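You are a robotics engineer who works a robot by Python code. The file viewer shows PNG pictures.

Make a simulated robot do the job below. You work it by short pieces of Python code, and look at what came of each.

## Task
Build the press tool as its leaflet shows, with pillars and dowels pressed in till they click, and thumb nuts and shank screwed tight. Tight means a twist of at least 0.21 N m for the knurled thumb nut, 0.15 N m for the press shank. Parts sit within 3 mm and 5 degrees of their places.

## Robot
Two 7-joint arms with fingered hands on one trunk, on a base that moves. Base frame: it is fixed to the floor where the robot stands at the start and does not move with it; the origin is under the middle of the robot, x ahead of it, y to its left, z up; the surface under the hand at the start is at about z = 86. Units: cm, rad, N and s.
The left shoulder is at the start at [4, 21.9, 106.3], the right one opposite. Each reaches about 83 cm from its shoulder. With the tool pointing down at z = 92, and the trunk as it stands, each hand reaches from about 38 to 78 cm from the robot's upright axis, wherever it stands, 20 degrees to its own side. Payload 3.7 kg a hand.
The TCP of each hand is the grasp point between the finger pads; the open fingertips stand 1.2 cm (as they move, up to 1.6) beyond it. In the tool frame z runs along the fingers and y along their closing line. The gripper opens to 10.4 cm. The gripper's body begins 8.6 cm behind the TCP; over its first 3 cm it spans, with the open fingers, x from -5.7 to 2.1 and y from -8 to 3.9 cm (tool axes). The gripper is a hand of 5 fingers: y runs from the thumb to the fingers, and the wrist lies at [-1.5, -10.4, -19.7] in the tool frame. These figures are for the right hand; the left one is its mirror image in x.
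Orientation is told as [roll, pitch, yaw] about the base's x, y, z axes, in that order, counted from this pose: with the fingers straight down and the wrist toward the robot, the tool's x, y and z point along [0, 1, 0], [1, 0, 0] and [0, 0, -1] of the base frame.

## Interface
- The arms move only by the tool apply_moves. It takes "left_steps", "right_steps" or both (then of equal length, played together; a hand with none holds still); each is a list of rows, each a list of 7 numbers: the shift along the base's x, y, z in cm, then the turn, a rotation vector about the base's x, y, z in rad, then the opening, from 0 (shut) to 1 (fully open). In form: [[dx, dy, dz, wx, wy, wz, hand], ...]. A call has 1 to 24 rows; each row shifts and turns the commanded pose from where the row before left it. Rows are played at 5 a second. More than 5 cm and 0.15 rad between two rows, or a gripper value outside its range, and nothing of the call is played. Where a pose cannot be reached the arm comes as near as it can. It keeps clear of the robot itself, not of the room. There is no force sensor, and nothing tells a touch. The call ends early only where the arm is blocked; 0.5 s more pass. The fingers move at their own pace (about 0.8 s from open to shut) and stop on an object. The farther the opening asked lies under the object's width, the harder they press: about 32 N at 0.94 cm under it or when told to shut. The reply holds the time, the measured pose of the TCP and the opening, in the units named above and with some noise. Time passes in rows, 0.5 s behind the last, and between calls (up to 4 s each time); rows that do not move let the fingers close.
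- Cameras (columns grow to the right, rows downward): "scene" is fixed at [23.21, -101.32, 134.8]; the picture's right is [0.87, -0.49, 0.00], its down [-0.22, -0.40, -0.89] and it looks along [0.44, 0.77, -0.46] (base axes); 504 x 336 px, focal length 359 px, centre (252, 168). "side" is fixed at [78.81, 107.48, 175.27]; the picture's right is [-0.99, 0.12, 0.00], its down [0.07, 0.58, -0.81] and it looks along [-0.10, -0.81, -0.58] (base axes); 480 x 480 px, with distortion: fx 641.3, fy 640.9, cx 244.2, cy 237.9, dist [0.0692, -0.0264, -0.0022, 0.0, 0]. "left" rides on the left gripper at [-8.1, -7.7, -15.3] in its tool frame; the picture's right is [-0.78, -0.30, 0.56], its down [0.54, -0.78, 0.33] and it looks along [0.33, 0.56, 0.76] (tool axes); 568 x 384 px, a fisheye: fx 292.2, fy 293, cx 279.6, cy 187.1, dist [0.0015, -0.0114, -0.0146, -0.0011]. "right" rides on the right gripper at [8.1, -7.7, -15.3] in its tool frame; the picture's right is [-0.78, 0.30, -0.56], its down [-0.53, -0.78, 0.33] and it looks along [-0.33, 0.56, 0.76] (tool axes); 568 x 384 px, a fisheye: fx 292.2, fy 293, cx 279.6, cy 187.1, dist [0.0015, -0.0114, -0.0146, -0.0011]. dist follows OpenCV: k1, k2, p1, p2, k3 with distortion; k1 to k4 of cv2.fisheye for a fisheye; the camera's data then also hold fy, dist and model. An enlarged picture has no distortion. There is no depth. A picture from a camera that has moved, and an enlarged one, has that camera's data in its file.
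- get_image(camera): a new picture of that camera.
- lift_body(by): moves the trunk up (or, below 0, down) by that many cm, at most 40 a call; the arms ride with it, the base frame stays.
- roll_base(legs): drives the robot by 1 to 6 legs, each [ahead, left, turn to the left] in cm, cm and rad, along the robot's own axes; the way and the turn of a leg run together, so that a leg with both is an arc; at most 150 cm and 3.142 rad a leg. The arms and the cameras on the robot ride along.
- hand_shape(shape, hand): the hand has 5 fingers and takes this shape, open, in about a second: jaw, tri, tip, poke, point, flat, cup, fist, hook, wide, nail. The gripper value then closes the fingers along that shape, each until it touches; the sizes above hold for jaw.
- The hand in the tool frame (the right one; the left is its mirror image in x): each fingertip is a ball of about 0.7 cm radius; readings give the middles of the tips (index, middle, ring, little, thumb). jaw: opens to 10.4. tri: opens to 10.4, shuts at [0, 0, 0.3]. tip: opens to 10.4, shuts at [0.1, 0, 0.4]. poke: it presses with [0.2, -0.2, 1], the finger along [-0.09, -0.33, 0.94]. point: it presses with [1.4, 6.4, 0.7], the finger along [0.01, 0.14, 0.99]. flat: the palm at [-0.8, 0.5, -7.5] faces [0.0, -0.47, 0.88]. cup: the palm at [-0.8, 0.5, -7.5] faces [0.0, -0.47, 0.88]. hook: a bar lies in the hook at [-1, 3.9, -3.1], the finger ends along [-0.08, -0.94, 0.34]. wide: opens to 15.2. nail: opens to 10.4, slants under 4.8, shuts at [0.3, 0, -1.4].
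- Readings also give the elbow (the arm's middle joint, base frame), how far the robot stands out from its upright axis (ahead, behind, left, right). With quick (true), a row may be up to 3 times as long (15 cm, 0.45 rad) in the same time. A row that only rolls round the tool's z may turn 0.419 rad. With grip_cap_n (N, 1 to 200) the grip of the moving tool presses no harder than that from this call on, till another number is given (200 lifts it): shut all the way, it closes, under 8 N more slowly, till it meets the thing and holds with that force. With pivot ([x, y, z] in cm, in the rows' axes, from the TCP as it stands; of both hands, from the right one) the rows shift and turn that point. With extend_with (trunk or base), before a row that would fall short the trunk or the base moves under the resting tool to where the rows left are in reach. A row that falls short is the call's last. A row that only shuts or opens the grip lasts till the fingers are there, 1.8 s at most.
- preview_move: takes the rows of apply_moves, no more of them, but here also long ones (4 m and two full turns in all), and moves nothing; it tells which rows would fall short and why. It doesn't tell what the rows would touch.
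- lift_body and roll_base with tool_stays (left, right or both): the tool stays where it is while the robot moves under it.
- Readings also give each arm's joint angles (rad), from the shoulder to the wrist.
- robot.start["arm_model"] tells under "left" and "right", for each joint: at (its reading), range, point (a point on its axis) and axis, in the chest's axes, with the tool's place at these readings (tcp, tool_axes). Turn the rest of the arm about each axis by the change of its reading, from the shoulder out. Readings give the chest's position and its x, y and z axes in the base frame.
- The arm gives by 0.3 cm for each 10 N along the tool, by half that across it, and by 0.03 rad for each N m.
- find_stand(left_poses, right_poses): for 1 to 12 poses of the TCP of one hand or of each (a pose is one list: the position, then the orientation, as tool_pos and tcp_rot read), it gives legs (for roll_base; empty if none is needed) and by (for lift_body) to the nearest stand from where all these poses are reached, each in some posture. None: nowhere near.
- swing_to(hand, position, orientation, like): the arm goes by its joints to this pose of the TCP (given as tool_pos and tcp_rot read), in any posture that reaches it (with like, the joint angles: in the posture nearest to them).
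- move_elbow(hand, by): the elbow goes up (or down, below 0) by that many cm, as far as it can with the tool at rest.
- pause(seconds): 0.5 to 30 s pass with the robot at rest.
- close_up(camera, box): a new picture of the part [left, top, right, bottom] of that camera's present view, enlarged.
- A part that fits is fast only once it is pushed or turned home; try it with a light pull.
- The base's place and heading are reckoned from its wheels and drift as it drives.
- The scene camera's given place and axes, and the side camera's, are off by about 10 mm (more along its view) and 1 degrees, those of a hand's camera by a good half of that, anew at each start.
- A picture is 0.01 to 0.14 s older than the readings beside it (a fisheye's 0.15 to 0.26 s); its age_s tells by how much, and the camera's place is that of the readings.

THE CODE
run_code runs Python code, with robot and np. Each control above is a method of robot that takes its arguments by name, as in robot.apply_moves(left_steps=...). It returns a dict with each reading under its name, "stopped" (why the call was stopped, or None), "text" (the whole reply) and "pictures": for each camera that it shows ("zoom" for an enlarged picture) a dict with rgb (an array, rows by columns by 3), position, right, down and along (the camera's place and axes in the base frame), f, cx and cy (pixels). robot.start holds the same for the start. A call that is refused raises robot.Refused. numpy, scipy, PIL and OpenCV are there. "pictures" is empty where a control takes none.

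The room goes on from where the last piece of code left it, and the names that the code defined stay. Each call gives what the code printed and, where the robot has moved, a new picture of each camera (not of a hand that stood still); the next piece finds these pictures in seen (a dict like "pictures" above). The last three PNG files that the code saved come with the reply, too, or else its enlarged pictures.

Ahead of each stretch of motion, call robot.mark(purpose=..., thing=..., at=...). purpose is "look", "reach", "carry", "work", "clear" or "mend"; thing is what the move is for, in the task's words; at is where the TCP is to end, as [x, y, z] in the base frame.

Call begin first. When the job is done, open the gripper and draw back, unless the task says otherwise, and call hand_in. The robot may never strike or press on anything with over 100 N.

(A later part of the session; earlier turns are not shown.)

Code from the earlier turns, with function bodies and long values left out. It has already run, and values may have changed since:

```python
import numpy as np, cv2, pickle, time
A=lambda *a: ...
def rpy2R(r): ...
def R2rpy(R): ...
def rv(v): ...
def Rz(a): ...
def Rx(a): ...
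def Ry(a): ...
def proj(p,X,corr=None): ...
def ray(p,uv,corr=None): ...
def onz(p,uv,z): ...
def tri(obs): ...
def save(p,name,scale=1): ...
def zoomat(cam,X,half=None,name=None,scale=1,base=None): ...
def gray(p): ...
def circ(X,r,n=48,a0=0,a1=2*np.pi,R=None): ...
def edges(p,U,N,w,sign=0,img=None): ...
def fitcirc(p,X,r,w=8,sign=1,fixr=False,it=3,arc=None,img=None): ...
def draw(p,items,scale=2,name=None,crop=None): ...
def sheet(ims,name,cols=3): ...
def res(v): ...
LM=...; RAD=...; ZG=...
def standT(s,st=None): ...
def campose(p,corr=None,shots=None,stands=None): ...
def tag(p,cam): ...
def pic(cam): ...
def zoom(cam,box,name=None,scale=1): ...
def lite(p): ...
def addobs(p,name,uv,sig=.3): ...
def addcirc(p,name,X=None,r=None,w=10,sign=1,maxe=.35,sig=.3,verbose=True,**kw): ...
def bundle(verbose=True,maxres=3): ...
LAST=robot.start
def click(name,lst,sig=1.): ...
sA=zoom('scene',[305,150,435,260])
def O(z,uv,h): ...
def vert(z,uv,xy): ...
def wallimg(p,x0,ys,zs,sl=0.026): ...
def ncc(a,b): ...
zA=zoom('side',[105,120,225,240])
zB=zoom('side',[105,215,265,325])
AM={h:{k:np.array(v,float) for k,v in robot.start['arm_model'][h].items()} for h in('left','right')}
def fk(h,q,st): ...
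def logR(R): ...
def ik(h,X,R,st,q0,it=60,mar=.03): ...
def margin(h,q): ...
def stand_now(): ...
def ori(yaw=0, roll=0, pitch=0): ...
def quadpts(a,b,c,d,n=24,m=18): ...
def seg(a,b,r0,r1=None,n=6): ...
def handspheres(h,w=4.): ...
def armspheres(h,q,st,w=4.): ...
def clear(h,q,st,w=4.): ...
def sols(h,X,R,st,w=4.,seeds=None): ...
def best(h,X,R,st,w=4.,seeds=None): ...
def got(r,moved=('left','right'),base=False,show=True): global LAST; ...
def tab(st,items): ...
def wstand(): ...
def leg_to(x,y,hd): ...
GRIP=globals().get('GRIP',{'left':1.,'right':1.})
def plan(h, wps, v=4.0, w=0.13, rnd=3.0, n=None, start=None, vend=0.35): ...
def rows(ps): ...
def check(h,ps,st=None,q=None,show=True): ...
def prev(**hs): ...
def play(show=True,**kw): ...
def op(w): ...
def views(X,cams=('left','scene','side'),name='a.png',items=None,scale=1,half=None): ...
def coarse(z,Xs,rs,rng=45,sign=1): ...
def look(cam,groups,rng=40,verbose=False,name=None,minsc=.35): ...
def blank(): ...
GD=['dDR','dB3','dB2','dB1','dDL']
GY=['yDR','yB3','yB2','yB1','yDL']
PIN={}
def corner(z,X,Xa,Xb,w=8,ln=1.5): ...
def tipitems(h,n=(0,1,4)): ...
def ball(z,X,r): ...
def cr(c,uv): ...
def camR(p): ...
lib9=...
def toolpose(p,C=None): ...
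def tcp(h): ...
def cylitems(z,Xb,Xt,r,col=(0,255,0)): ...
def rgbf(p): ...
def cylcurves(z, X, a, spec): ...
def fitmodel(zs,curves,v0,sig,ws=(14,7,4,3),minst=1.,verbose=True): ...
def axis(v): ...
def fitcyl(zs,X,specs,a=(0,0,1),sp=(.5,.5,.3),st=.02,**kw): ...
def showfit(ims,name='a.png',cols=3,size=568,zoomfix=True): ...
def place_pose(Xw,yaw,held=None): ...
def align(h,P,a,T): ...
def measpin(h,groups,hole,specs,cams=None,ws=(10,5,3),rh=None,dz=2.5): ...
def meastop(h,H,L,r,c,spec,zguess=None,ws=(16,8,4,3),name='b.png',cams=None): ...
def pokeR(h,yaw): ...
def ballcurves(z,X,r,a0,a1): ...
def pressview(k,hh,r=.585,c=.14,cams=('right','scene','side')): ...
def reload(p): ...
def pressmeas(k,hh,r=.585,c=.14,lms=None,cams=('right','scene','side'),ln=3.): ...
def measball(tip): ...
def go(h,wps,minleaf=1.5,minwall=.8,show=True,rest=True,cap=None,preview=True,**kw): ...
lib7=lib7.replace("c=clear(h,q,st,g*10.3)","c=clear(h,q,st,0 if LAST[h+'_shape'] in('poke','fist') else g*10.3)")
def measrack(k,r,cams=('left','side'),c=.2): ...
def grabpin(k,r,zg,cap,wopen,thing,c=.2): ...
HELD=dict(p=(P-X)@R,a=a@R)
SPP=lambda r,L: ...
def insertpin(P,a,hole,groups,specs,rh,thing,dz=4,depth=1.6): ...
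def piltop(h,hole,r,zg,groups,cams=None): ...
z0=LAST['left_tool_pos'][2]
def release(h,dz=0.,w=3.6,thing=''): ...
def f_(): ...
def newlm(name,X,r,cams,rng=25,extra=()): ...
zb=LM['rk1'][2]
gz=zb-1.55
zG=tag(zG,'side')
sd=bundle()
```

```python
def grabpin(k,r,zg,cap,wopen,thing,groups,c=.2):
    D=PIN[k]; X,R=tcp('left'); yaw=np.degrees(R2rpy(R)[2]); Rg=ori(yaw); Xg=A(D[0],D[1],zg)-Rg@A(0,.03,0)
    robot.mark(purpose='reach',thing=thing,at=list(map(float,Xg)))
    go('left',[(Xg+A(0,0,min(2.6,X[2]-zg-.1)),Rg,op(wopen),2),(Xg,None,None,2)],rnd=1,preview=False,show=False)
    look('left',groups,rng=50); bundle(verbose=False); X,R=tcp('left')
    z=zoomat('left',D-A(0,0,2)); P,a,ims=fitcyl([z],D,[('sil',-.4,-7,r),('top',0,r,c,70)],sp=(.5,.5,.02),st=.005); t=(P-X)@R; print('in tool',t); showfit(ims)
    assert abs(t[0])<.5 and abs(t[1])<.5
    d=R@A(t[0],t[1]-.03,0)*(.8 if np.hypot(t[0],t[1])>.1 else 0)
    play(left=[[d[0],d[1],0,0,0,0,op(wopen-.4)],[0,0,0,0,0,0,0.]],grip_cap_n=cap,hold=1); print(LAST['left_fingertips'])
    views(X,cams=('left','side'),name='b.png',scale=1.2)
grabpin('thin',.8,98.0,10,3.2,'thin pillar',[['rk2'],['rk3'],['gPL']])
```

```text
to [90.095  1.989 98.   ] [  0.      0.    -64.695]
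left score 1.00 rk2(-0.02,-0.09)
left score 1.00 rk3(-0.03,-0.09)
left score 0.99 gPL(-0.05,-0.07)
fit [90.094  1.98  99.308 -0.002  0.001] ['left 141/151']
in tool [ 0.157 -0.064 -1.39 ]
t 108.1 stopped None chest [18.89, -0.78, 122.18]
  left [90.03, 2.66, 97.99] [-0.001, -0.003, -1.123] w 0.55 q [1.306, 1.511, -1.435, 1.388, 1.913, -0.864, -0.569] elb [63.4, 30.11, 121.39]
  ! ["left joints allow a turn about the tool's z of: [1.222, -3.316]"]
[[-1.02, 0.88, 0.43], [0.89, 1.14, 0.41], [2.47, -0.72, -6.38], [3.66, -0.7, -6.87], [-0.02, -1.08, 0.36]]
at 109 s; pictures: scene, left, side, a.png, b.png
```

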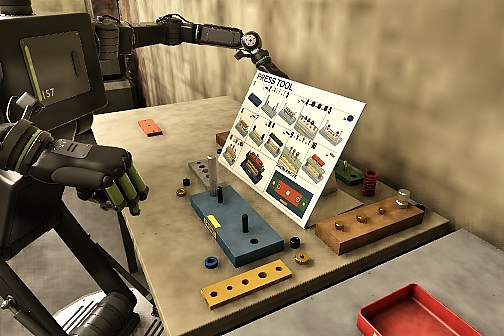

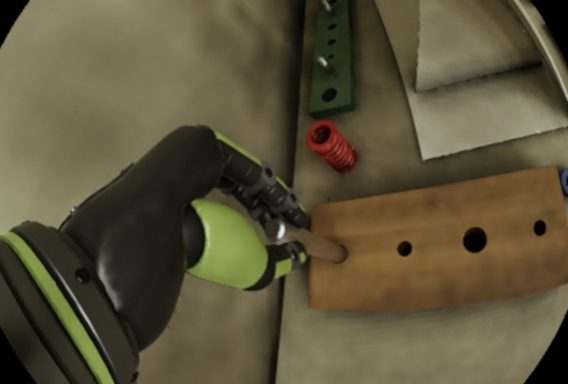

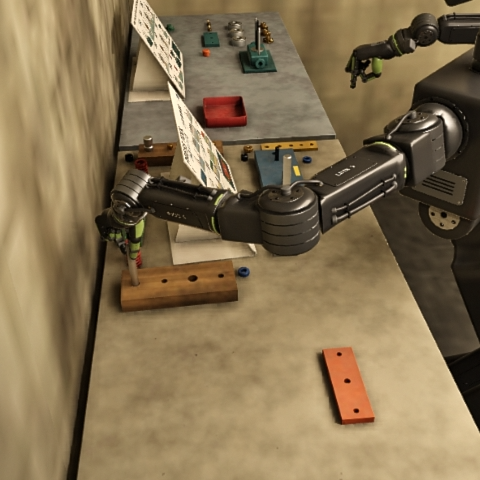

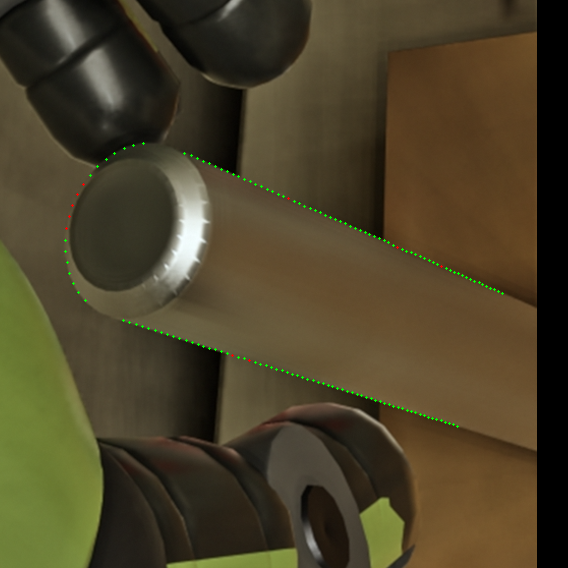

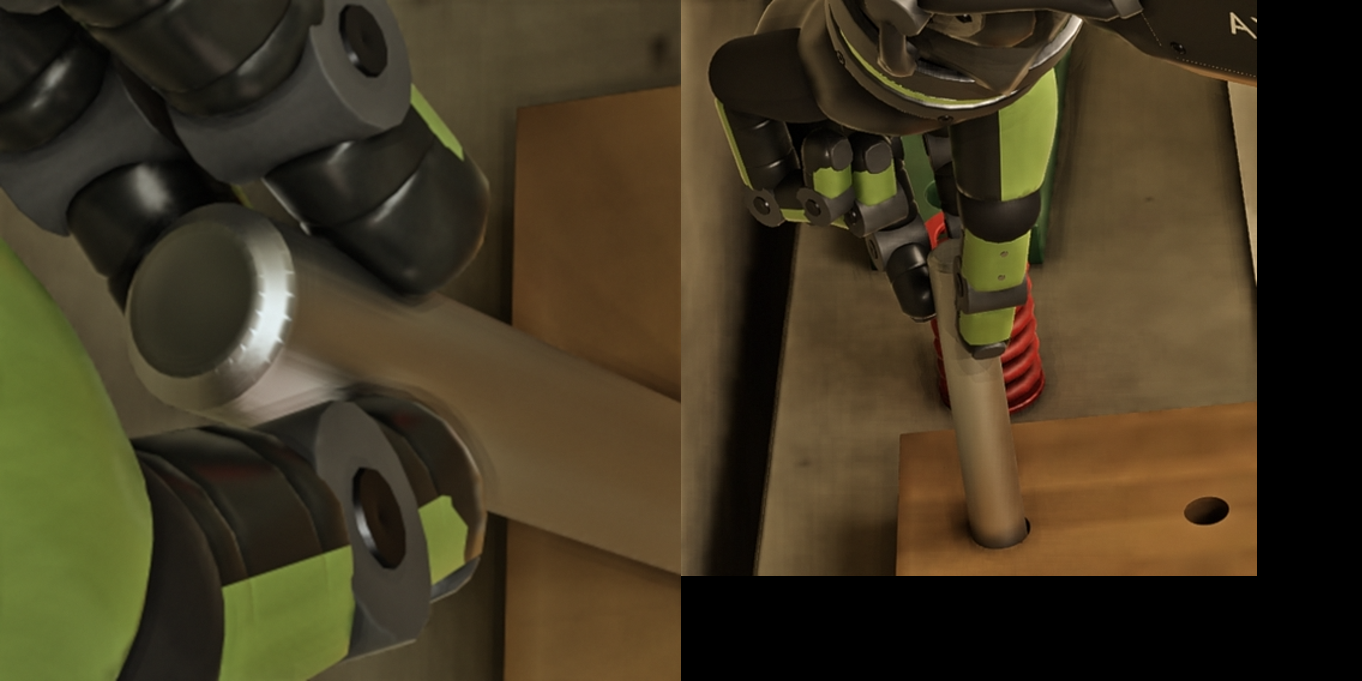

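```python
def f_():
    global HELD
    X,R=tcp('left'); HELD=dict(p=A(-.05,.15,11.15),a=A(.01,0,-1)); Xp,Rp=place_pose(LM['hPR']+A(0,0,.8),-75)
    robot.mark(purpose='carry',thing='thin pillar',at=list(map(float,Xp)))
    go('left',[(X+A(0,0,2.9),None,None,1.),(X+A(0,0,6.5),None,None,2.5),((82,3,105.5),ori(-75),None),((67,2,105.5),ori(-95),None),((59.5,-11,105.5),ori(-98),None),((57.5,-38,105.5),ori(-80),None),(Xp+A(1,0,4.2),Rp,None),(Xp+A(0,0,1.8),None,None,2),(Xp,None,None,1.2)],rnd=3,v=3.4); print(LAST['left_fingertips'])
f_()
P,a=measpin('left',[GY,['hPL']][:1],LM['hPR'],SPP(.8,12.5),ws=(20,10,5,3),rh=.83,dz=4)
```

```text
left 32 rows {'leaf': (5.39, 13), 'wall': (2.61, 0), 'chest': (7.32, 32), 'armz': (112.56, 0), '-err': (-0.02, 1), 'jm': (0.17, 16)} q [ 1.474  0.041 -1.474  1.157  1.031 -1.111  0.714] elb [ 58.734 -12.541 119.336]
to [ 51.551 -50.996 100.731] [  0.573   0.    -75.   ]
preview: ['every row is in reach']
t 113.0 stopped None chest [18.77, -0.91, 122.07]
  left [59.81, -9.27, 105.43] [0.001, 0.0, -1.698] w 0.47 q [1.454, 1.518, -1.321, 2.351, 1.686, -1.023, -0.044] elb [63.21, 30.27, 122.03]
  ! ["left joints allow a turn about the tool's z of: [3.316, -0.349]"]
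t 117.4 stopped None chest [18.7, -1.17, 122.43]
  left [51.84, -50.62, 100.81] [0.012, 0.002, -1.304] w 0.43 q [1.508, 0.07, -1.527, 1.197, 1.066, -1.084, 0.747] elb [59.28, -11.81, 120.55]
  ! ["left joints allow a turn about the tool's z of: [1.047, -1.222]"]
[[-0.93, 0.92, 0.35], [0.9, 1.26, 0.4], [2.53, -0.42, -6.47], [3.77, -0.63, -6.99], [-0.02, -1.08, 0.36]]
left score 1.00 yDR(0.03,-0.03) yB3(0.03,-0.03) yB2(0.03,-0.04) yB1(0.02,-0.04) yDL(0.02,-0.04)
fit [ 51.525 -50.877  89.647   0.004  -0.02 ] ['left 158/158', 'scene 135/172']
off [-0.124  0.248  0.866] tilt [ 0.004 -0.02 ] held [ 0.046 -0.08  11.133] [ 0.011  0.02  -1.   ] tcp [ 51.376 -51.01  100.779]
at 118 s; pictures: scene, left, side, a.png
```

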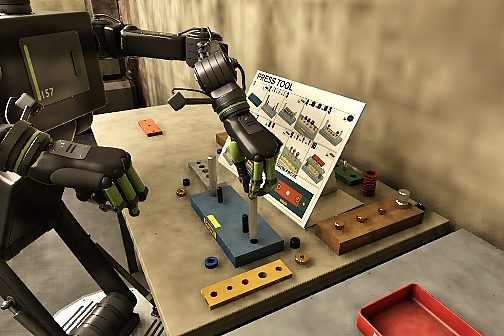

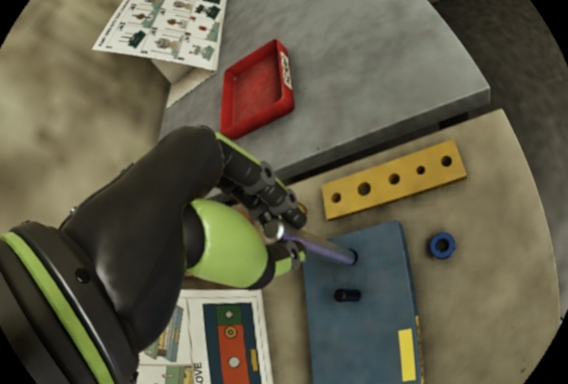

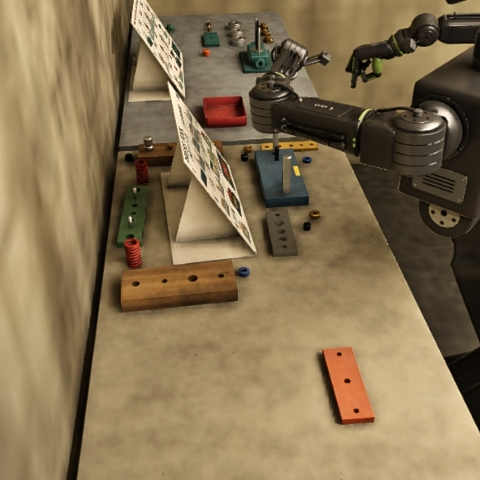

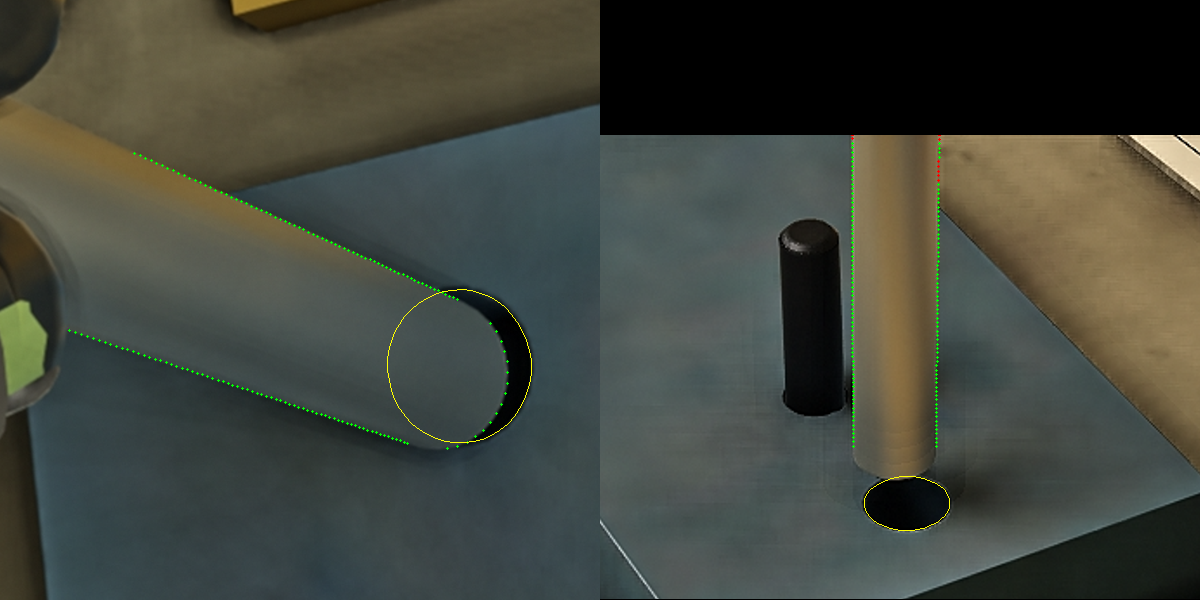

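```python
P,a,ok=insertpin(P,a,'hPR',[GY],SPP(.8,12.5),.83,'thin pillar')
```

```text
left score 1.00 yDR(-0.04,-0.05) yB3(-0.04,-0.05) yB2(-0.04,-0.05) yB1(-0.04,-0.06) yDL(-0.04,-0.06)
fit [ 51.598 -50.97   89.034  -0.001  -0.005] ['left 158/158', 'scene 142/172']
off [-0.053  0.155  0.252] tilt [-0.001 -0.005] held [ 0.069 -0.082 11.132] [ 0.009  0.021 -1.   ] tcp [ 51.378 -50.92  100.164]
t 120.3 stopped None chest [18.71, -1.17, 122.43]
  left [51.89, -50.69, 99.49] [0.011, -0.017, -1.305] w 0.41 q [1.48, 0.077, -1.539, 1.208, 1.026, -1.052, 0.766] elb [59.44, -11.59, 119.49]
  ! ["left joints allow a turn about the tool's z of: [1.047, -1.222]"]
moved -0.6600000000000108 of -0.8018758441291027
left score 0.99 yDR(0.09,0.07) yB3(0.07,0.07) yB2(0.06,0.07) yB1(0.05,0.07) yDL(0.03,0.06)
fit [ 51.722 -51.187  88.244  -0.003   0.003] ['left 120/120', 'scene 119/150']
off [ 0.073 -0.061 -0.538] tilt [-0.003  0.003] held [ 0.047 -0.006 11.133] [ 0.011  0.014 -1.   ] tcp [ 51.497 -51.054  99.374]
at 121 s; pictures: scene, left, side, a.png
```

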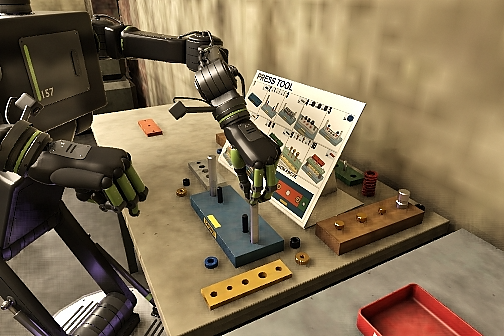

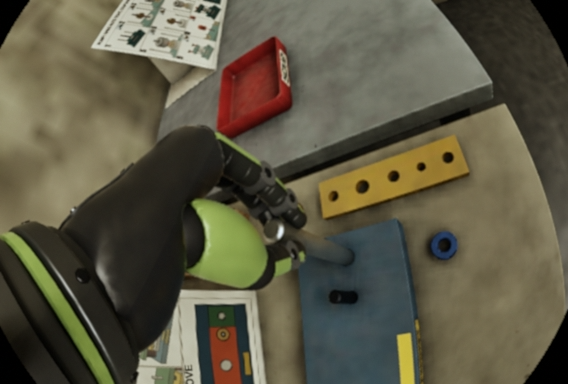

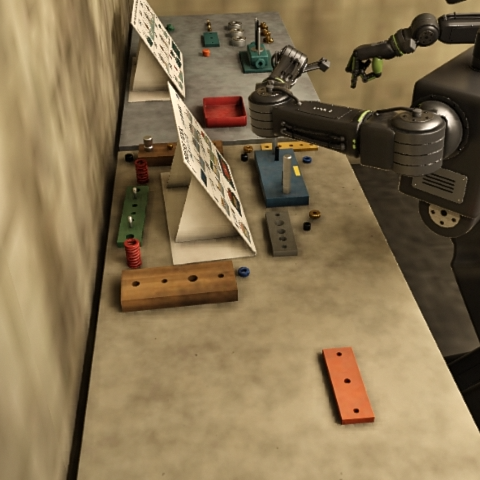

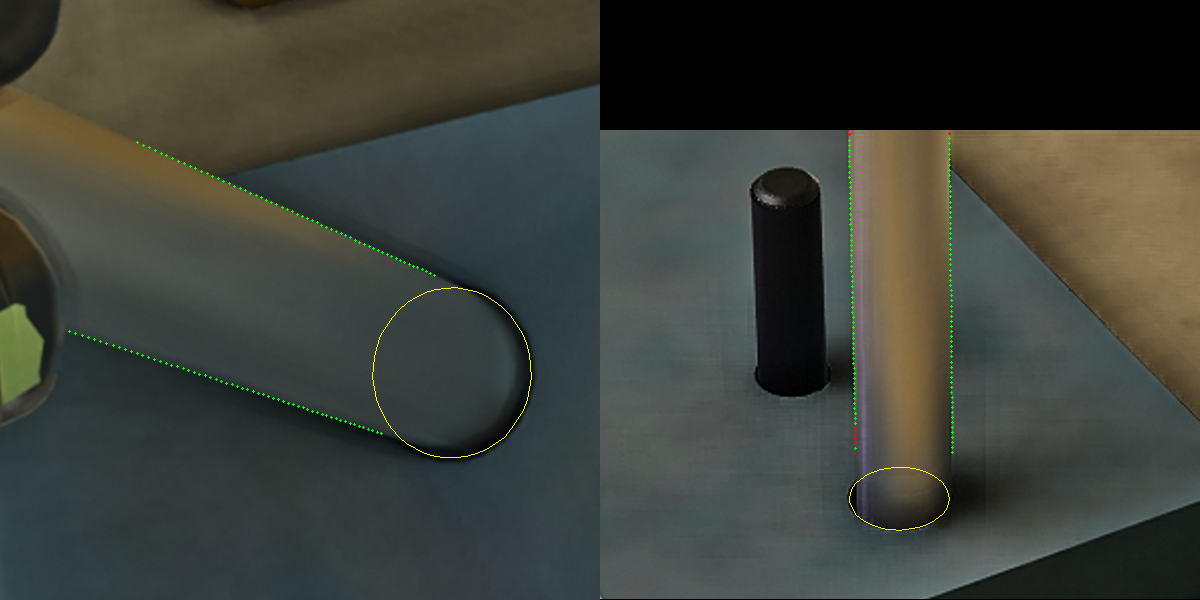

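```python
z0=LAST['left_tool_pos'][2]
play(left=[[-0.02,0.03,-.3,0,0,0,0]]+[[0,0,-.4,0,0,0,0]]*3+[[0,0,-.3,0,0,0,0]]*3,grip_cap_n=14); print('moved',LAST['left_tool_pos'][2]-z0,'of -2.4',LAST['left_fingertips'])
P=piltop('left','hPR',.8,10.6,[GY])
```

```text
t 122.6 stopped None chest [18.75, -1.0, 122.5]
  left [51.82, -50.67, 97.75] [0.013, -0.024, -1.305] w 0.52 q [1.459, 0.072, -1.569, 1.196, 1.005, -1.012, 0.784] elb [59.25, -11.53, 118.97]
  ! ["left joints allow a turn about the tool's z of: [1.047, -1.222]"]
moved -1.75 of -2.4 [[-0.89, 0.84, 0.38], [0.91, 1.1, 0.25], [2.53, -0.42, -6.47], [3.77, -0.63, -6.99], [0.17, -1.14, 0.28]]
left score 1.00 yDR(-0.06,-0.02) yB3(-0.06,-0.02) yB2(-0.05,-0.03) yB1(-0.06,-0.03) yDL(-0.06,-0.04)
fit [ 51.687 -51.147  99.297   0.004  -0.003] ['left 106/119', 'scene 90/90']
top [ 0.04  -0.022 10.513] tilt [ 0.004 -0.003]
at 123 s; pictures: scene, left, side, a.png
```

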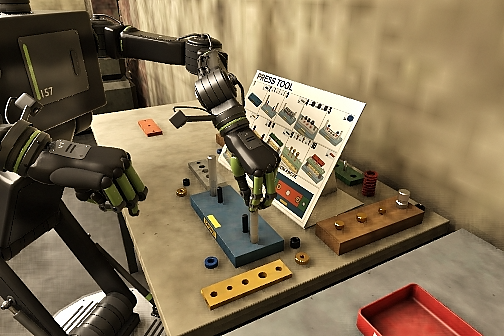

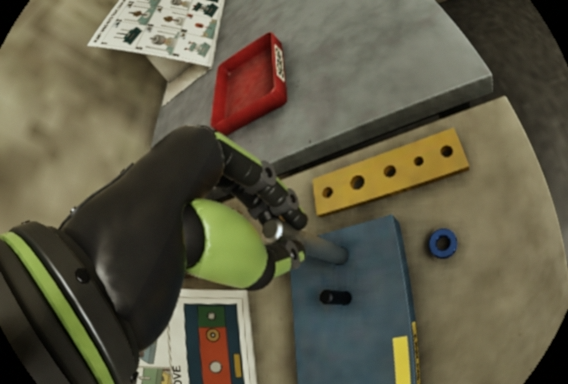

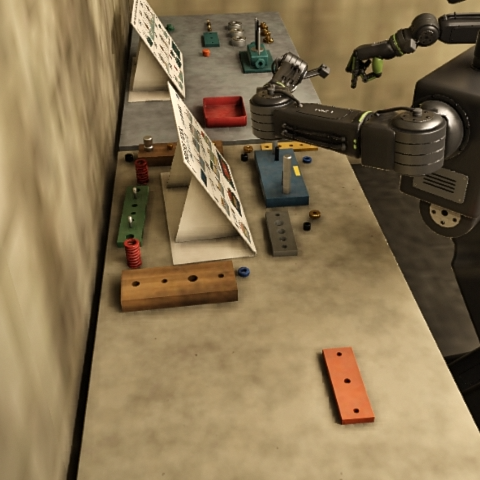

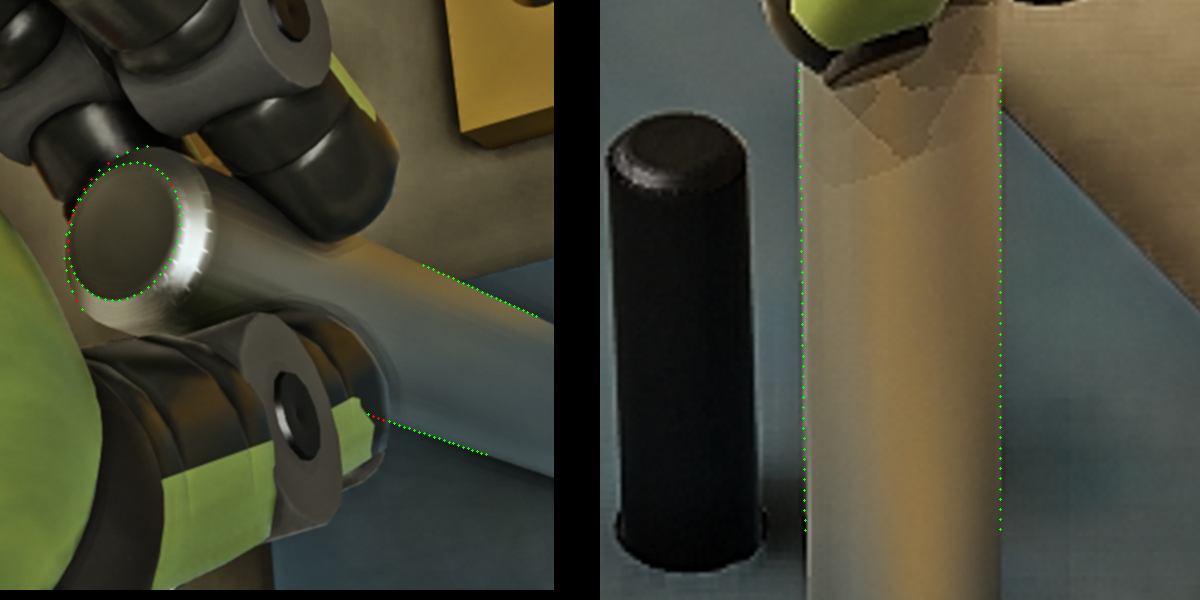

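```python
z0=LAST['left_tool_pos'][2]
play(left=[[0,0,.4,0,0,0,0],[0,0,.3,0,0,0,0],[0,0,.2,0,0,0,0],[0,0,.15,0,0,0,0]]); print('moved',LAST['left_tool_pos'][2]-z0,'of 1.05',LAST['left_fingertips'])
P=piltop('left','hPR',.8,10.5,[GY])
```

```text
t 124.0 stopped None chest [18.77, -1.21, 122.6]
  left [51.82, -50.73, 97.87] [0.014, -0.014, -1.304] w 0.51 q [1.463, 0.072, -1.564, 1.197, 1.012, -1.026, 0.778] elb [59.11, -11.36, 119.38]
  ! ["left joints allow a turn about the tool's z of: [1.047, -1.222]"]
moved 0.15000000000000568 of 1.05 [[-0.89, 0.84, 0.38], [0.91, 1.1, 0.25], [2.53, -0.42, -6.47], [3.77, -0.63, -6.99], [0.17, -1.14, 0.28]]
left score 1.00 yDR(-0.07,0.13) yB3(-0.05,0.13) yB2(-0.04,0.12) yB1(-0.03,0.12) yDL(-0.02,0.11)
fit [ 51.676 -51.166  99.299   0.004  -0.004] ['left 104/119', 'scene 90/90']
top [ 0.033 -0.041 10.517] tilt [ 0.004 -0.004]
at 125 s; pictures: scene, side, a.png
```

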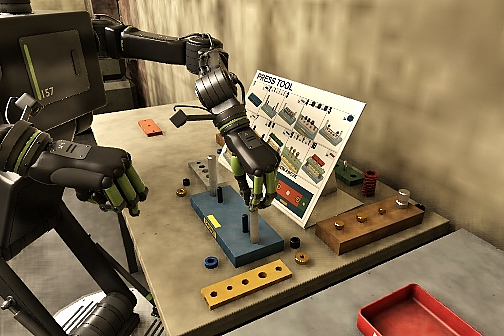

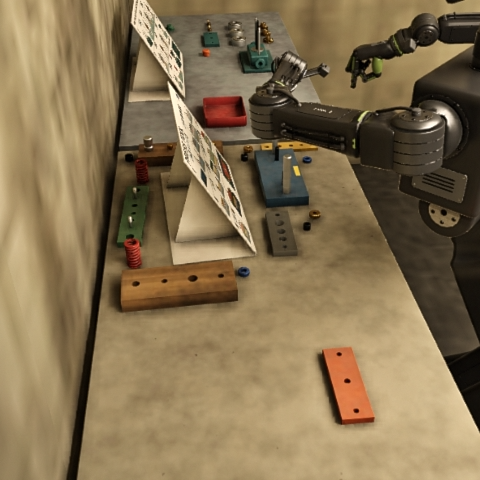

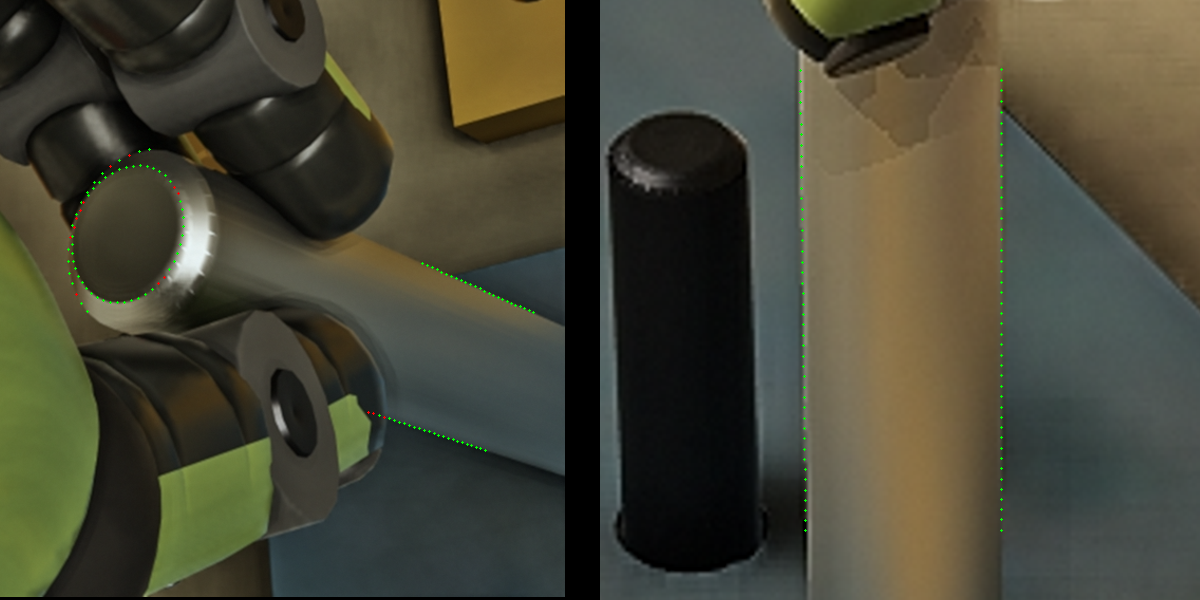

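```python
release('left',-.25,3.2,'thin pillar')
r=got(robot.hand_shape(shape='tri',hand='right'),moved=['right']); GRIP['right']=1.
lib11=r'''
def check2(pl,pr):
    st=wstand(); q={h:A(LAST[h+'_joint angles']) for h in AM}; n=max(len(pl),len(pr)); best=(99,0)
    for i in range(n):
        S={}
        for h,ps in(('left',pl),('right',pr)):
            X,R,g=ps[min(i,len(ps)-1)]; q[h],e=ik(h,X,R,st,q[h],mar=0); S[h]=np.vstack(armspheres(h,q[h],st,g*10.3))
        d=(np.linalg.norm(S['left'][:,None,:3]-S['right'][None,:,:3],axis=2)-S['left'][:,None,3]-S['right'][None,:,3]).min()
        if d<best[0]: best=(round(float(d),1),i)
    print('arm-arm',best); return best[0]
def obstacles(h,ps,obs,held=None):
    # obs: (name,x,y,top z,r); returns least gap between the hand's model and upright cylinders
    out={}
    for i,(X,R,g) in enumerate(ps):
        S=shapespheres(h,g*10.3); P=S[:,:3]@R.T+X; rr=S[:,3]
        if held is not None: P=np.vstack([P,held[:,:3]@R.T+X]); rr=np.r_[rr,held[:,3]]
        for n,x,y,zt,r in obs:
            dh=np.hypot(P[:,0]-x,P[:,1]-y)-r; dz=P[:,2]-zt; d=(np.where((dh<0)&(dz<0),np.maximum(dh,dz),np.hypot(np.maximum(dh,0),np.maximum(dz,0)))-rr).min()
            if n not in out or d<out[n][0]: out[n]=(round(float(d),2),i)
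    print('gaps',out); return out
def shapespheres(h,w,shape=None):
    shape=shape or LAST[h+'_shape']
    if shape in('jaw','wide'): return handspheres(h,w)
    k=w/2+.7; S=[]
    for x,xk in[(.88,1.0),(-.88,-1.0)]:
        dip=(x,k+.75,-1.2); pip=(xk,1.9+.68*k,-3.5); S+=[seg((x,k,.4),dip,.68,.8,3),seg(dip,pip,.8,.9,3),seg(pip,(xk*1.15,2.7,-8.6),.9,1.0,5)]
    for x,xk in[(-2.5,-3.0),(-3.7,-4.8)]:
        S+=[seg((xk,2.6,-8.8),(xk*.97,2.3,-4.4),.9,.9,4),seg((xk*.97,2.3,-4.4),(x*1.05,.3,-4.9),.85,.8,3),seg((x*1.05,.3,-4.9),(x,-.7,-6.3),.8,.7,2)]
    S+=[seg((0,-k,.3),(0,-k-1.,-1.5),.7,.95,3),seg((0,-k-1.,-1.5),(0,-2.7-.6*k,-4.3),.9,1.1,3),seg((0,-2.7-.6*k,-4.3),(0.,-4.4-.2*k,-8.5),1.2,1.8,4)]
    for x in(0.2,-1.8,-3.6): S.append(seg((x,1.7,-10.2),(x*.6-.4,-4.3,-12.6),2.,2.8,4))
    S+=[seg((-1.5,-5,-12.8),(-1.5,-7.1,-15.3),3.6,4.2,2),A([[8.1,-7.7,-15.3,2.5],[5,-7.7,-15.3,2.5]])]
    S=np.vstack(S)
    if h=='left': S[:,0]*=-1
    return S
def PILS(): return [('PL',*LM['hPL'][:2],LM['hPL'][2]+10.5,1.),('PR',*LM['hPR'][:2],LM['hPR'][2]+10.5,.8)]
def yawof(a,b): d=A(a)-A(b); return float(np.degrees(np.arctan2(-d[0],d[1])))
'''
open('lib11.py','w').write(lib11); exec(lib11)
def f_():
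    X,R=tcp('left'); C=(LM['dDL']+LM['dDR'])/2; yw=yawof(LM['dDL'],LM['dDR']); print(C,yw,yawof(LM['hPL'],LM['hPR']))
    pl=plan('left',[(X+A(0,0,4.8),None,None,2.5),((57,-36,106),ori(-80),None),((60.5,-12,107),ori(-98),None),((70,8,110),ori(-80),None)],rnd=4); check('left',pl)
    pr=plan('right',[((40,-42,108),ori(-10),op(9)),((52,-18,103),ori(yw),op(7.6)),((C[0],C[1],96),None,None),((C[0],C[1],92),None,None,2)],rnd=5); check('right',pr); obstacles('right',pr,PILS())
    pr=[pr[0]]*7+pr; check2(pl,pr); prev(left=pl,right=pr); return pl,pr
pl,pr=f_()
```

```text
t 127.3 stopped None chest [18.74, -1.2, 122.61]
  right [29.69, -55.22, 105.79] [0.099, -0.325, -0.448] w 9.53 q [1.332, 1.492, -1.368, 2.119, 1.299, -0.593, 0.398] elb [-14.84, -43.17, 121.86]
[ 56.083 -15.326  87.596] -2.5232841734364464 -1.1910017590159534
left 20 rows {'leaf': (5.69, 16), 'wall': (23.2, 20), 'chest': (7.48, 0), 'armz': (112.44, 0), '-err': (-0.01, 0), 'jm': (0.21, 14)} q [ 1.598  2.04  -1.331  2.112  1.997 -1.23  -0.499] elb [ 50.743  39.857 122.697]
right 17 rows {'leaf': (3.95, 17), 'wall': (36.57, 17), 'chest': (6.12, 17), 'armz': (106.72, 17), '-err': (-0.01, 0), 'jm': (0.34, 3)} q [ 1.305 -0.015 -1.697  1.772  0.701 -1.2    1.159] elb [ 27.809 -39.59  114.169]
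gaps {'PL': (4.83, 10), 'PR': (11.54, 5)}
arm-arm (10.6, 0)
Traceback (most recent call last):
  File "code83", line 47, in <module>
    pl,pr=f_()
          ~~^^
  File "code83", line 46, in f_
    pr=[pr[0]]*7+pr; check2(pl,pr); prev(left=pl,right=pr); return pl,pr
                                    ~~~~^^^^^^^^^^^^^^^^^^
Refused: give rows for one hand, or as many for the one as for the other
at 129 s; pictures: scene, right, left, side
```

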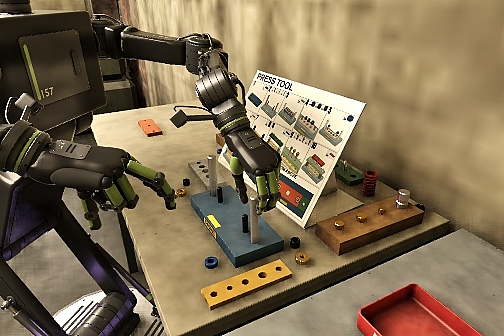

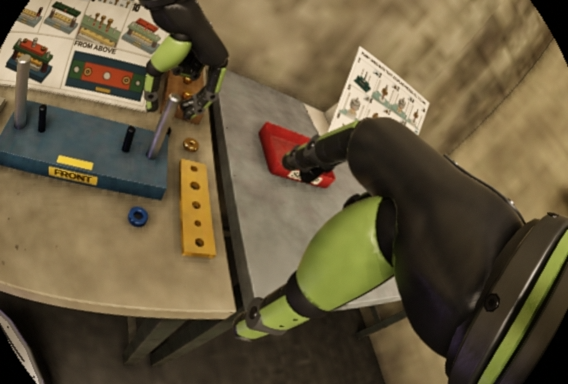

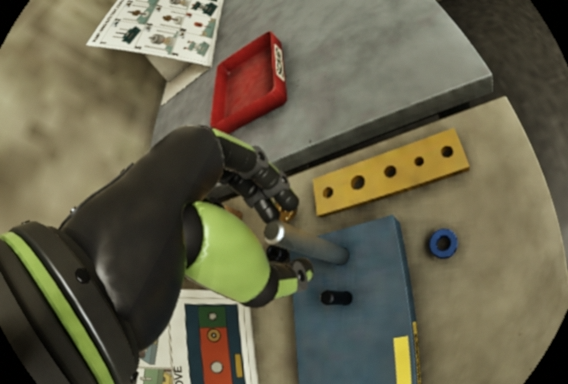

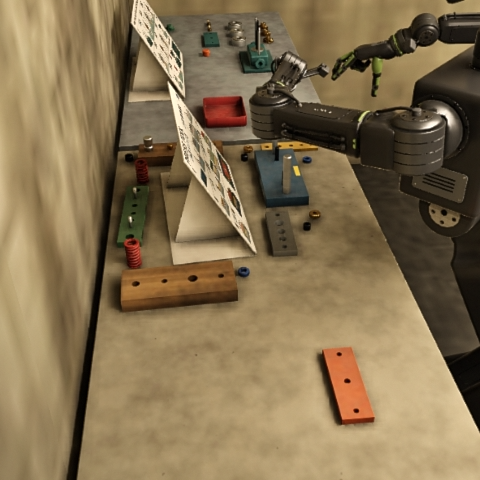

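```python
lib7=lib7.replace("    R={h:rows(p) for h,p in hs.items()}; n=max(map(len,R.values()))\n    if n>24:","    n=max(map(len,hs.values())); hs={h:p+[p[-1]]*(n-len(p)) for h,p in hs.items()}; R={h:rows(p) for h,p in hs.items()}; n=n-1\n    if n>24:")
open('lib7.py','w').write(lib7); exec(lib7); exec(lib9)
pl,pr=f_()
robot.mark(purpose='reach',thing='die plate',at=[56.1,-15.3,87.35])
play(left=pl,right=pr,grip_cap_n=25)
look('right',[GD],rng=50); bundle(verbose=False); X,R=tcp('right'); print(X,np.degrees(R2rpy(R)),LAST['right_fingertips'])
Xt=X; ims=[]
for c in ('right','scene','side'):
    z=zoomat(c,Xt,70 if c=='right' else None); ims.append((z,[('loop',ball(z,X_,.68)) for X_ in tipitems('right')]))
showfit(ims,size=620)
```

```text
[ 56.083 -15.326  87.596] -2.5232841734364464 -1.1910017590159534
left 20 rows {'leaf': (5.69, 16), 'wall': (23.2, 20), 'chest': (7.48, 0), 'armz': (112.44, 0), '-err': (-0.01, 0), 'jm': (0.21, 14)} q [ 1.598  2.04  -1.331  2.112  1.997 -1.23  -0.499] elb [ 50.743  39.857 122.697]
right 17 rows {'leaf': (3.95, 17), 'wall': (36.57, 17), 'chest': (6.12, 17), 'armz': (106.72, 17), '-err': (-0.01, 0), 'jm': (0.34, 3)} q [ 1.305 -0.015 -1.697  1.772  0.701 -1.2    1.159] elb [ 27.809 -39.59  114.169]
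gaps {'PL': (4.83, 10), 'PR': (11.54, 5)}
arm-arm (10.6, 0)
preview: ['every row is in reach']
t 137.6 stopped None chest [18.97, -0.7, 121.99]
  left [69.88, 8.56, 109.76] [0.0, -0.004, -1.387] w 3.23 q [1.602, 2.04, -1.312, 2.115, 2.004, -1.243, -0.487] elb [50.2, 40.13, 122.09]
  right [56.34, -15.03, 92.06] [-0.006, 0.008, -0.035] w 7.53 q [1.321, -0.01, -1.681, 1.775, 0.728, -1.211, 1.138] elb [27.98, -39.63, 113.97]
  ! ["left joints allow a turn about the tool's z of: [1.571, -1.745]", "right joints allow a turn about the tool's z of: [1.222, -2.094]"]
right score 0.81 dB3(0.15,-0.01) dB2(0.15,-0.01) dB1(0.15,-0.01) dDL(0.15,-0.01)
[ 56.272 -15.235  91.937] [-0.271  0.512 -2.367] [[0.98, 4.62, 0.38], [-0.91, 4.57, 0.4], [-2.49, -0.68, -5.45], [-3.62, -0.79, -6.1], [0.03, -4.66, 0.31]]
at 138 s; pictures: scene, right, left, side, a.png
```

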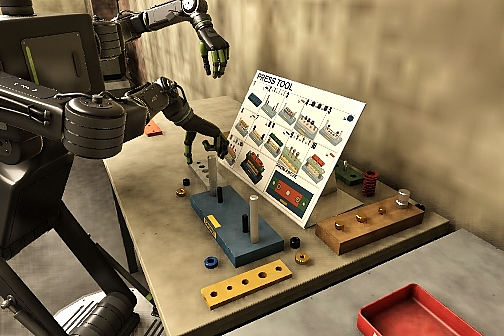

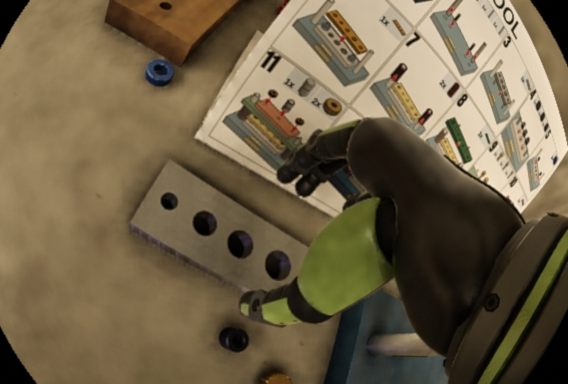

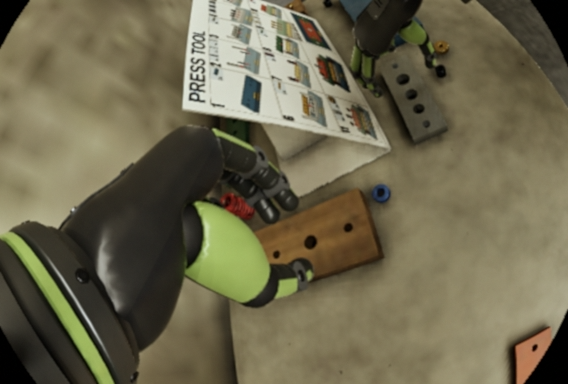

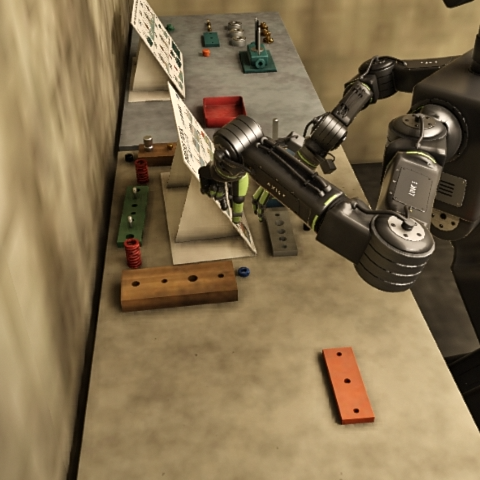

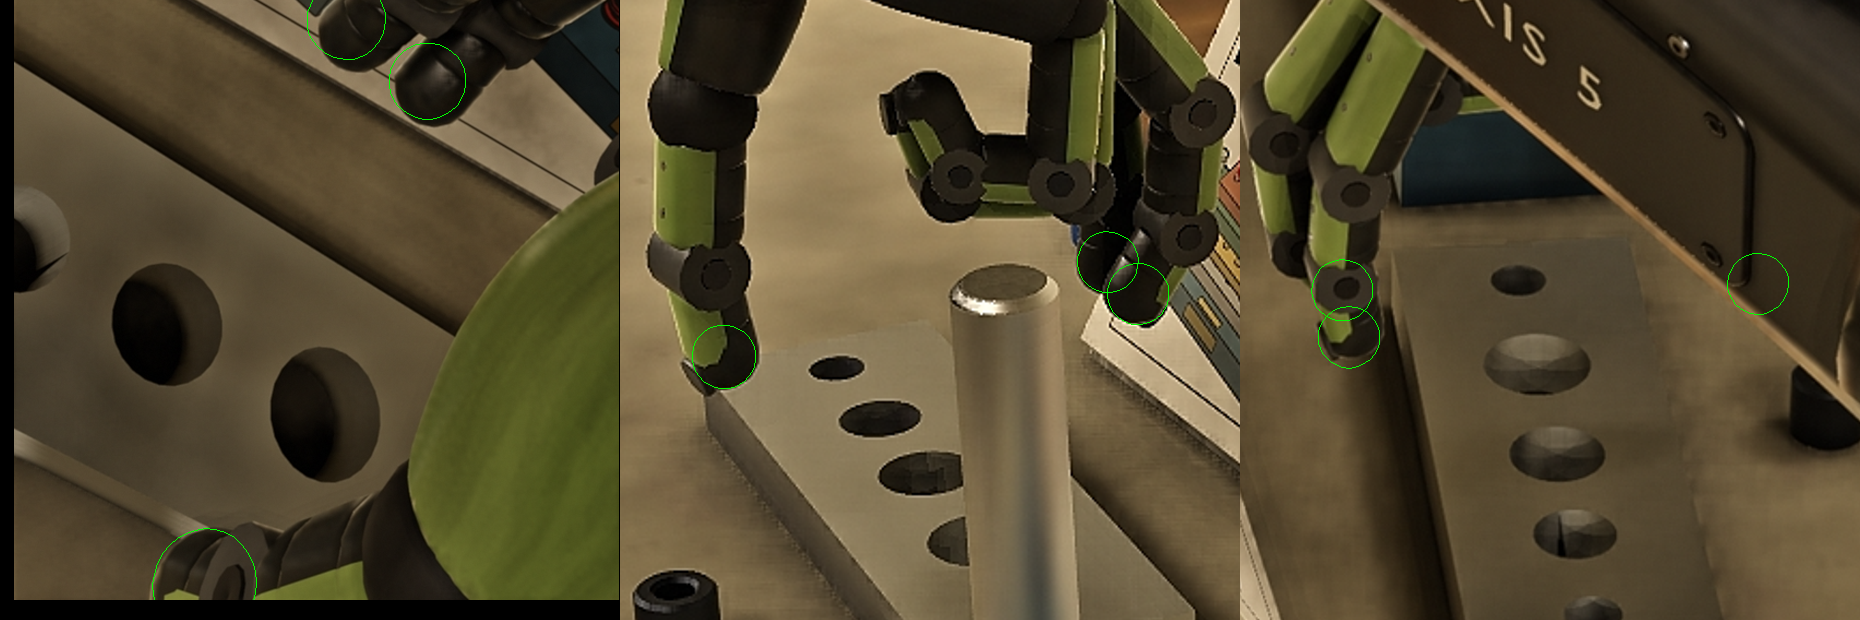

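```python
lib12=r'''
def visible(z,P,grow=.15):
    t=campose(z)[1]; ok=np.ones(len(P),bool); S=[]
    for h in('left','right'):
        X,R=tcp(h); ft=LAST[h+'_fingertips']; s=shapespheres(h,max(ft[0][1]-ft[4][1]-1.4,0)); s=s[:-2] if z['cam']==h else s
        S.append(np.hstack([s[:,:3]@R.T+X,s[:,3:]+grow]))
        if z['cam']!=h: S+=list(armspheres(h,A(LAST[h+'_joint angles']),wstand())[1:])
    for n,x,y,zt,r in globals().get('OCC',[]): S.append(seg((x,y,LM['hPL'][2]),(x,y,zt-r*.5),r+.1,n=int((zt-88.8)*3)+2))
    S=np.vstack(S); D=P-t; L=np.linalg.norm(D,axis=1); D=D/L[:,None]; C=S[:,:3]-t; s=C@D.T; d2=(C*C).sum(1)[:,None]-s*s
    return ~((d2<S[:,3:]**2)&(s>0)&(s<L[None]-.3)).any(0)
def platepts(pm,view_local,edges_=True):
    hx,hy,th=pm['size']; P=[];T=[]
    for y,r in pm['holes']:
        a=np.linspace(0,2*np.pi,20,endpoint=False); P.append(np.stack([r*np.cos(a),y+r*np.sin(a),0*a],1)); T.append(np.stack([-np.sin(a),np.cos(a),0*a],1))
    def ed(a,b,k=2.5):
        a,b=A(a),A(b); n=max(int(np.linalg.norm(b-a)*k),4); s=np.linspace(.06,.94,n)[:,None]; P.append(a+s*(b-a)); T.append(np.tile((b-a)/np.linalg.norm(b-a),(n,1)))
    if edges_:
        for sg in(1,-1):
            ed((sg*hx,-hy,0),(sg*hx,hy,0)); ed((-hx,sg*hy,0),(hx,sg*hy,0))
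            if sg*view_local[0]>hx+1: ed((sg*hx,-hy,-th),(sg*hx,hy,-th))
            if sg*view_local[1]>hy+1: ed((-hx,sg*hy,-th),(hx,sg*hy,-th))
    return np.vstack(P),np.vstack(T)
def fitplate(zs,pm,X0,R0_,sp=(.5,.5,.5),sr=(.05,.05,.05),ws=(16,8,4,3),size=False,**kw):
    vl=[(campose(z)[1]-X0)@R0_ for z in zs]; M=[]
    for z,l in zip(zs,vl):
        P,T=platepts(pm,l); M.append(visible(z,P@R0_.T+X0))
    S0=A(pm['size']); PT=[platepts(pm,l) for l in vl]; nh=20*len(pm['holes'])
    def cur(i,z,v):
        R=rv(v[3:6])@R0_; P,T=PT[i]
        if size: P=P.copy(); P[nh:]*=v[6:9]/S0
        P=P[M[i]]@R.T+v[:3]; U=proj(z,P); D=proj(z,P+.01*T[M[i]]@R.T)-U; N=np.stack([D[:,1],-D[:,0]],1); return U,N/np.linalg.norm(N,axis=1,keepdims=True)
    keep=[i for i in range(len(zs)) if M[i].sum()>3]; zs=[zs[i] for i in keep]; M=[M[i] for i in keep]; PT=[PT[i] for i in keep]
    v,ims=fitmodel(zs,cur,[*X0,0,0,0]+(list(S0) if size else []),[*sp,*sr]+([.2]*3 if size else []),ws=ws,**kw)
    return v[:3],rv(v[3:6])@R0_,ims
def platezooms(cams,X,R,pm,ys=None):
    out=[]
    for c in cams:
        b=pic(c)
        for y in (ys or {}).get(c,[0]):
            z=zoomat(c,X+R@A(0,y,0),{'scene':42,'side':40}.get(c,62),base=b)
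            if z is not None: out.append(z)
    return out
def showall(ims,name='a.png',cols=3,s=1.05): sheet([draw(z,it,s*568/max(z['rgb'].shape)) for z,it in ims],name,cols)
DIE=dict(size=(2.8,8.15,1.6),holes=[(6.6,.632),(3.6,.917),(.5,1.067),(-3.1,1.217),(-6.6,.632)])
'''
open('lib12.py','w').write(lib12); exec(lib12); OCC=PILS()
C=(LM['dDL']+LM['dDR'])/2; Rc=Rz(np.radians(yawof(LM['dDL'],LM['dDR'])))
zs=platezooms(('right','scene','side'),C,Rc,DIE,{'right':[6,0]})
Xd,Rd,ims=fitplate(zs,DIE,C,Rc,size=True,sr=(.002,.002,.02)); showall(ims,cols=2); print(Xd-C)
```

```text
fit [ 56.076 -15.321  87.589  -0.     -0.003  -0.      2.798   8.194   1.431] ['right 111/190', 'right 115/190', 'scene 142/181', 'side 230/239']
[-0.001  0.004 -0.   ]
at 138 s; pictures: a.png
```

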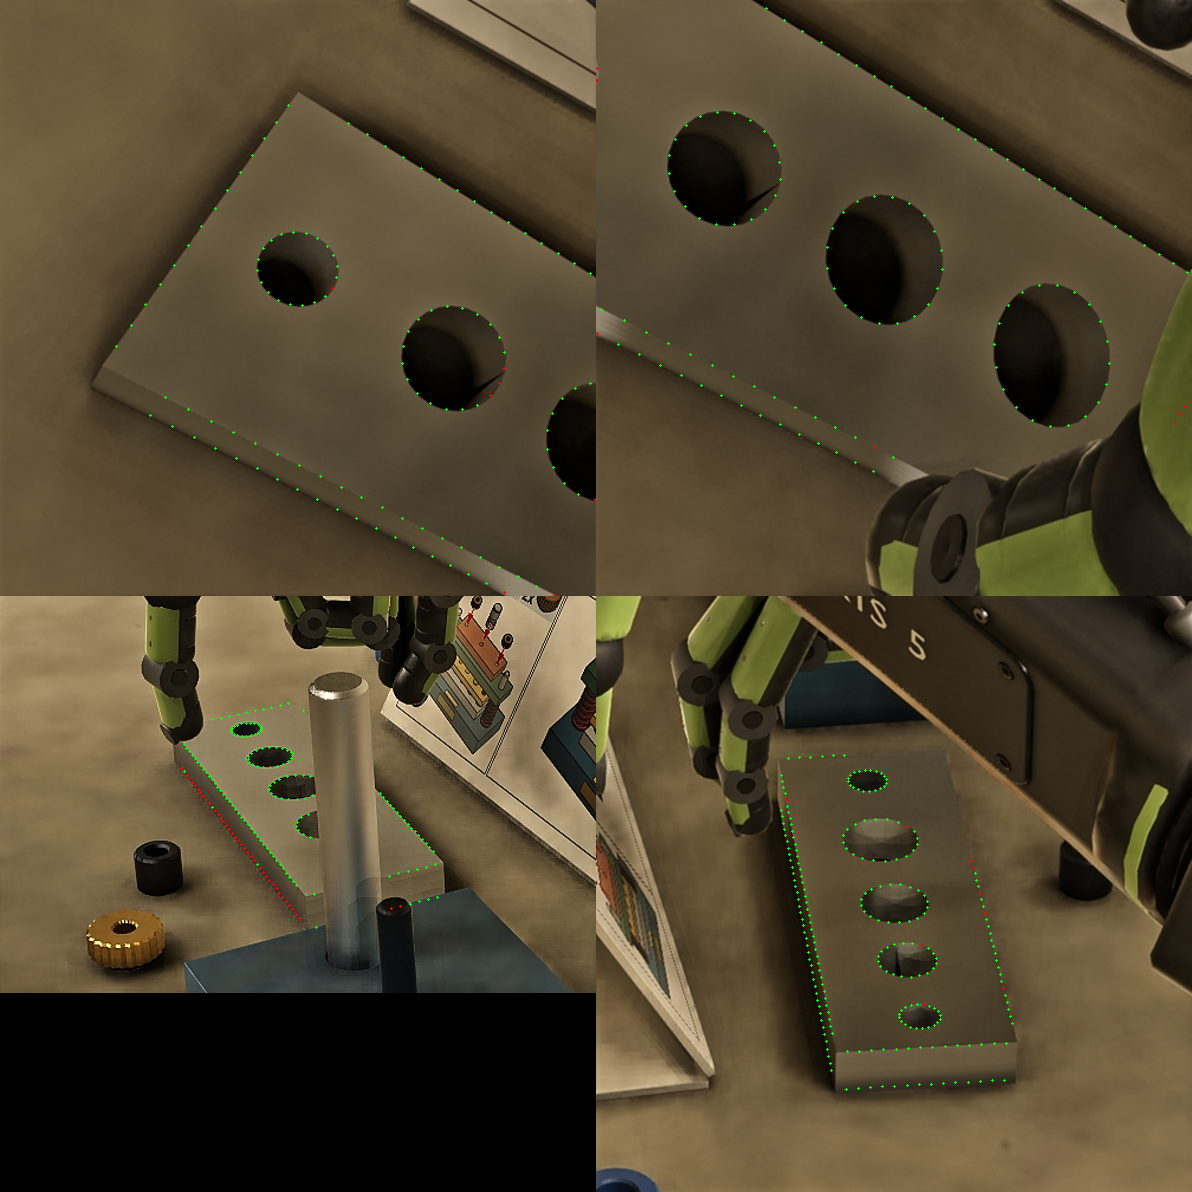

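```python
DIE['size']=(2.8,8.2,1.5); ZT=86.09
def f_():
    Rg=ori(yawof(LM['dDL'],LM['dDR'])); Xg=A(C[0],C[1],87.42)
    go('right',[(Xg+A(0,0,2.5),Rg,op(6.9),2),(Xg,None,None,1.5)],rnd=1,preview=False)
    look('right',[['dDL','dB1'],['dB2']],rng=50); bundle(verbose=False); X,R=tcp('right'); print('err',X-Xg,logR(R@Rg.T),LAST['right_fingertips'])
    views(Xg,cams=('right','scene','side'),half=60)
f_()
```

```text
right 4 rows {'leaf': (2.24, 4), 'wall': (36.35, 0), 'chest': (5.98, 4), 'armz': (102.15, 4), '-err': (-0.01, 4), 'jm': (0.39, 0)} q [ 1.235 -0.002 -1.753  1.727  0.619 -1.138  1.163] elb [ 27.234 -38.889 111.323]
to [ 56.077 -15.325  87.42 ] [ 0.     0.    -2.532]
t 139.3 stopped None chest [19.01, -0.69, 122.23]
  right [55.95, -15.12, 87.6] [-0.005, -0.003, -0.035] w 6.94 q [1.241, -0.002, -1.756, 1.731, 0.616, -1.136, 1.169] elb [27.04, -39.03, 111.79]
  ! ["right joints allow a turn about the tool's z of: [1.047, -0.698]"]
right score 0.10 
right score 0.18 
err [-0.17   0.035  0.087] [-0.    -0.002  0.002] [[0.81, 4.27, 0.44], [-0.9, 4.24, 0.44], [-2.49, -0.68, -5.45], [-3.7, -0.82, -6.18], [0.01, -4.21, 0.28]]
at 140 s; pictures: scene, right, side, a.png
```

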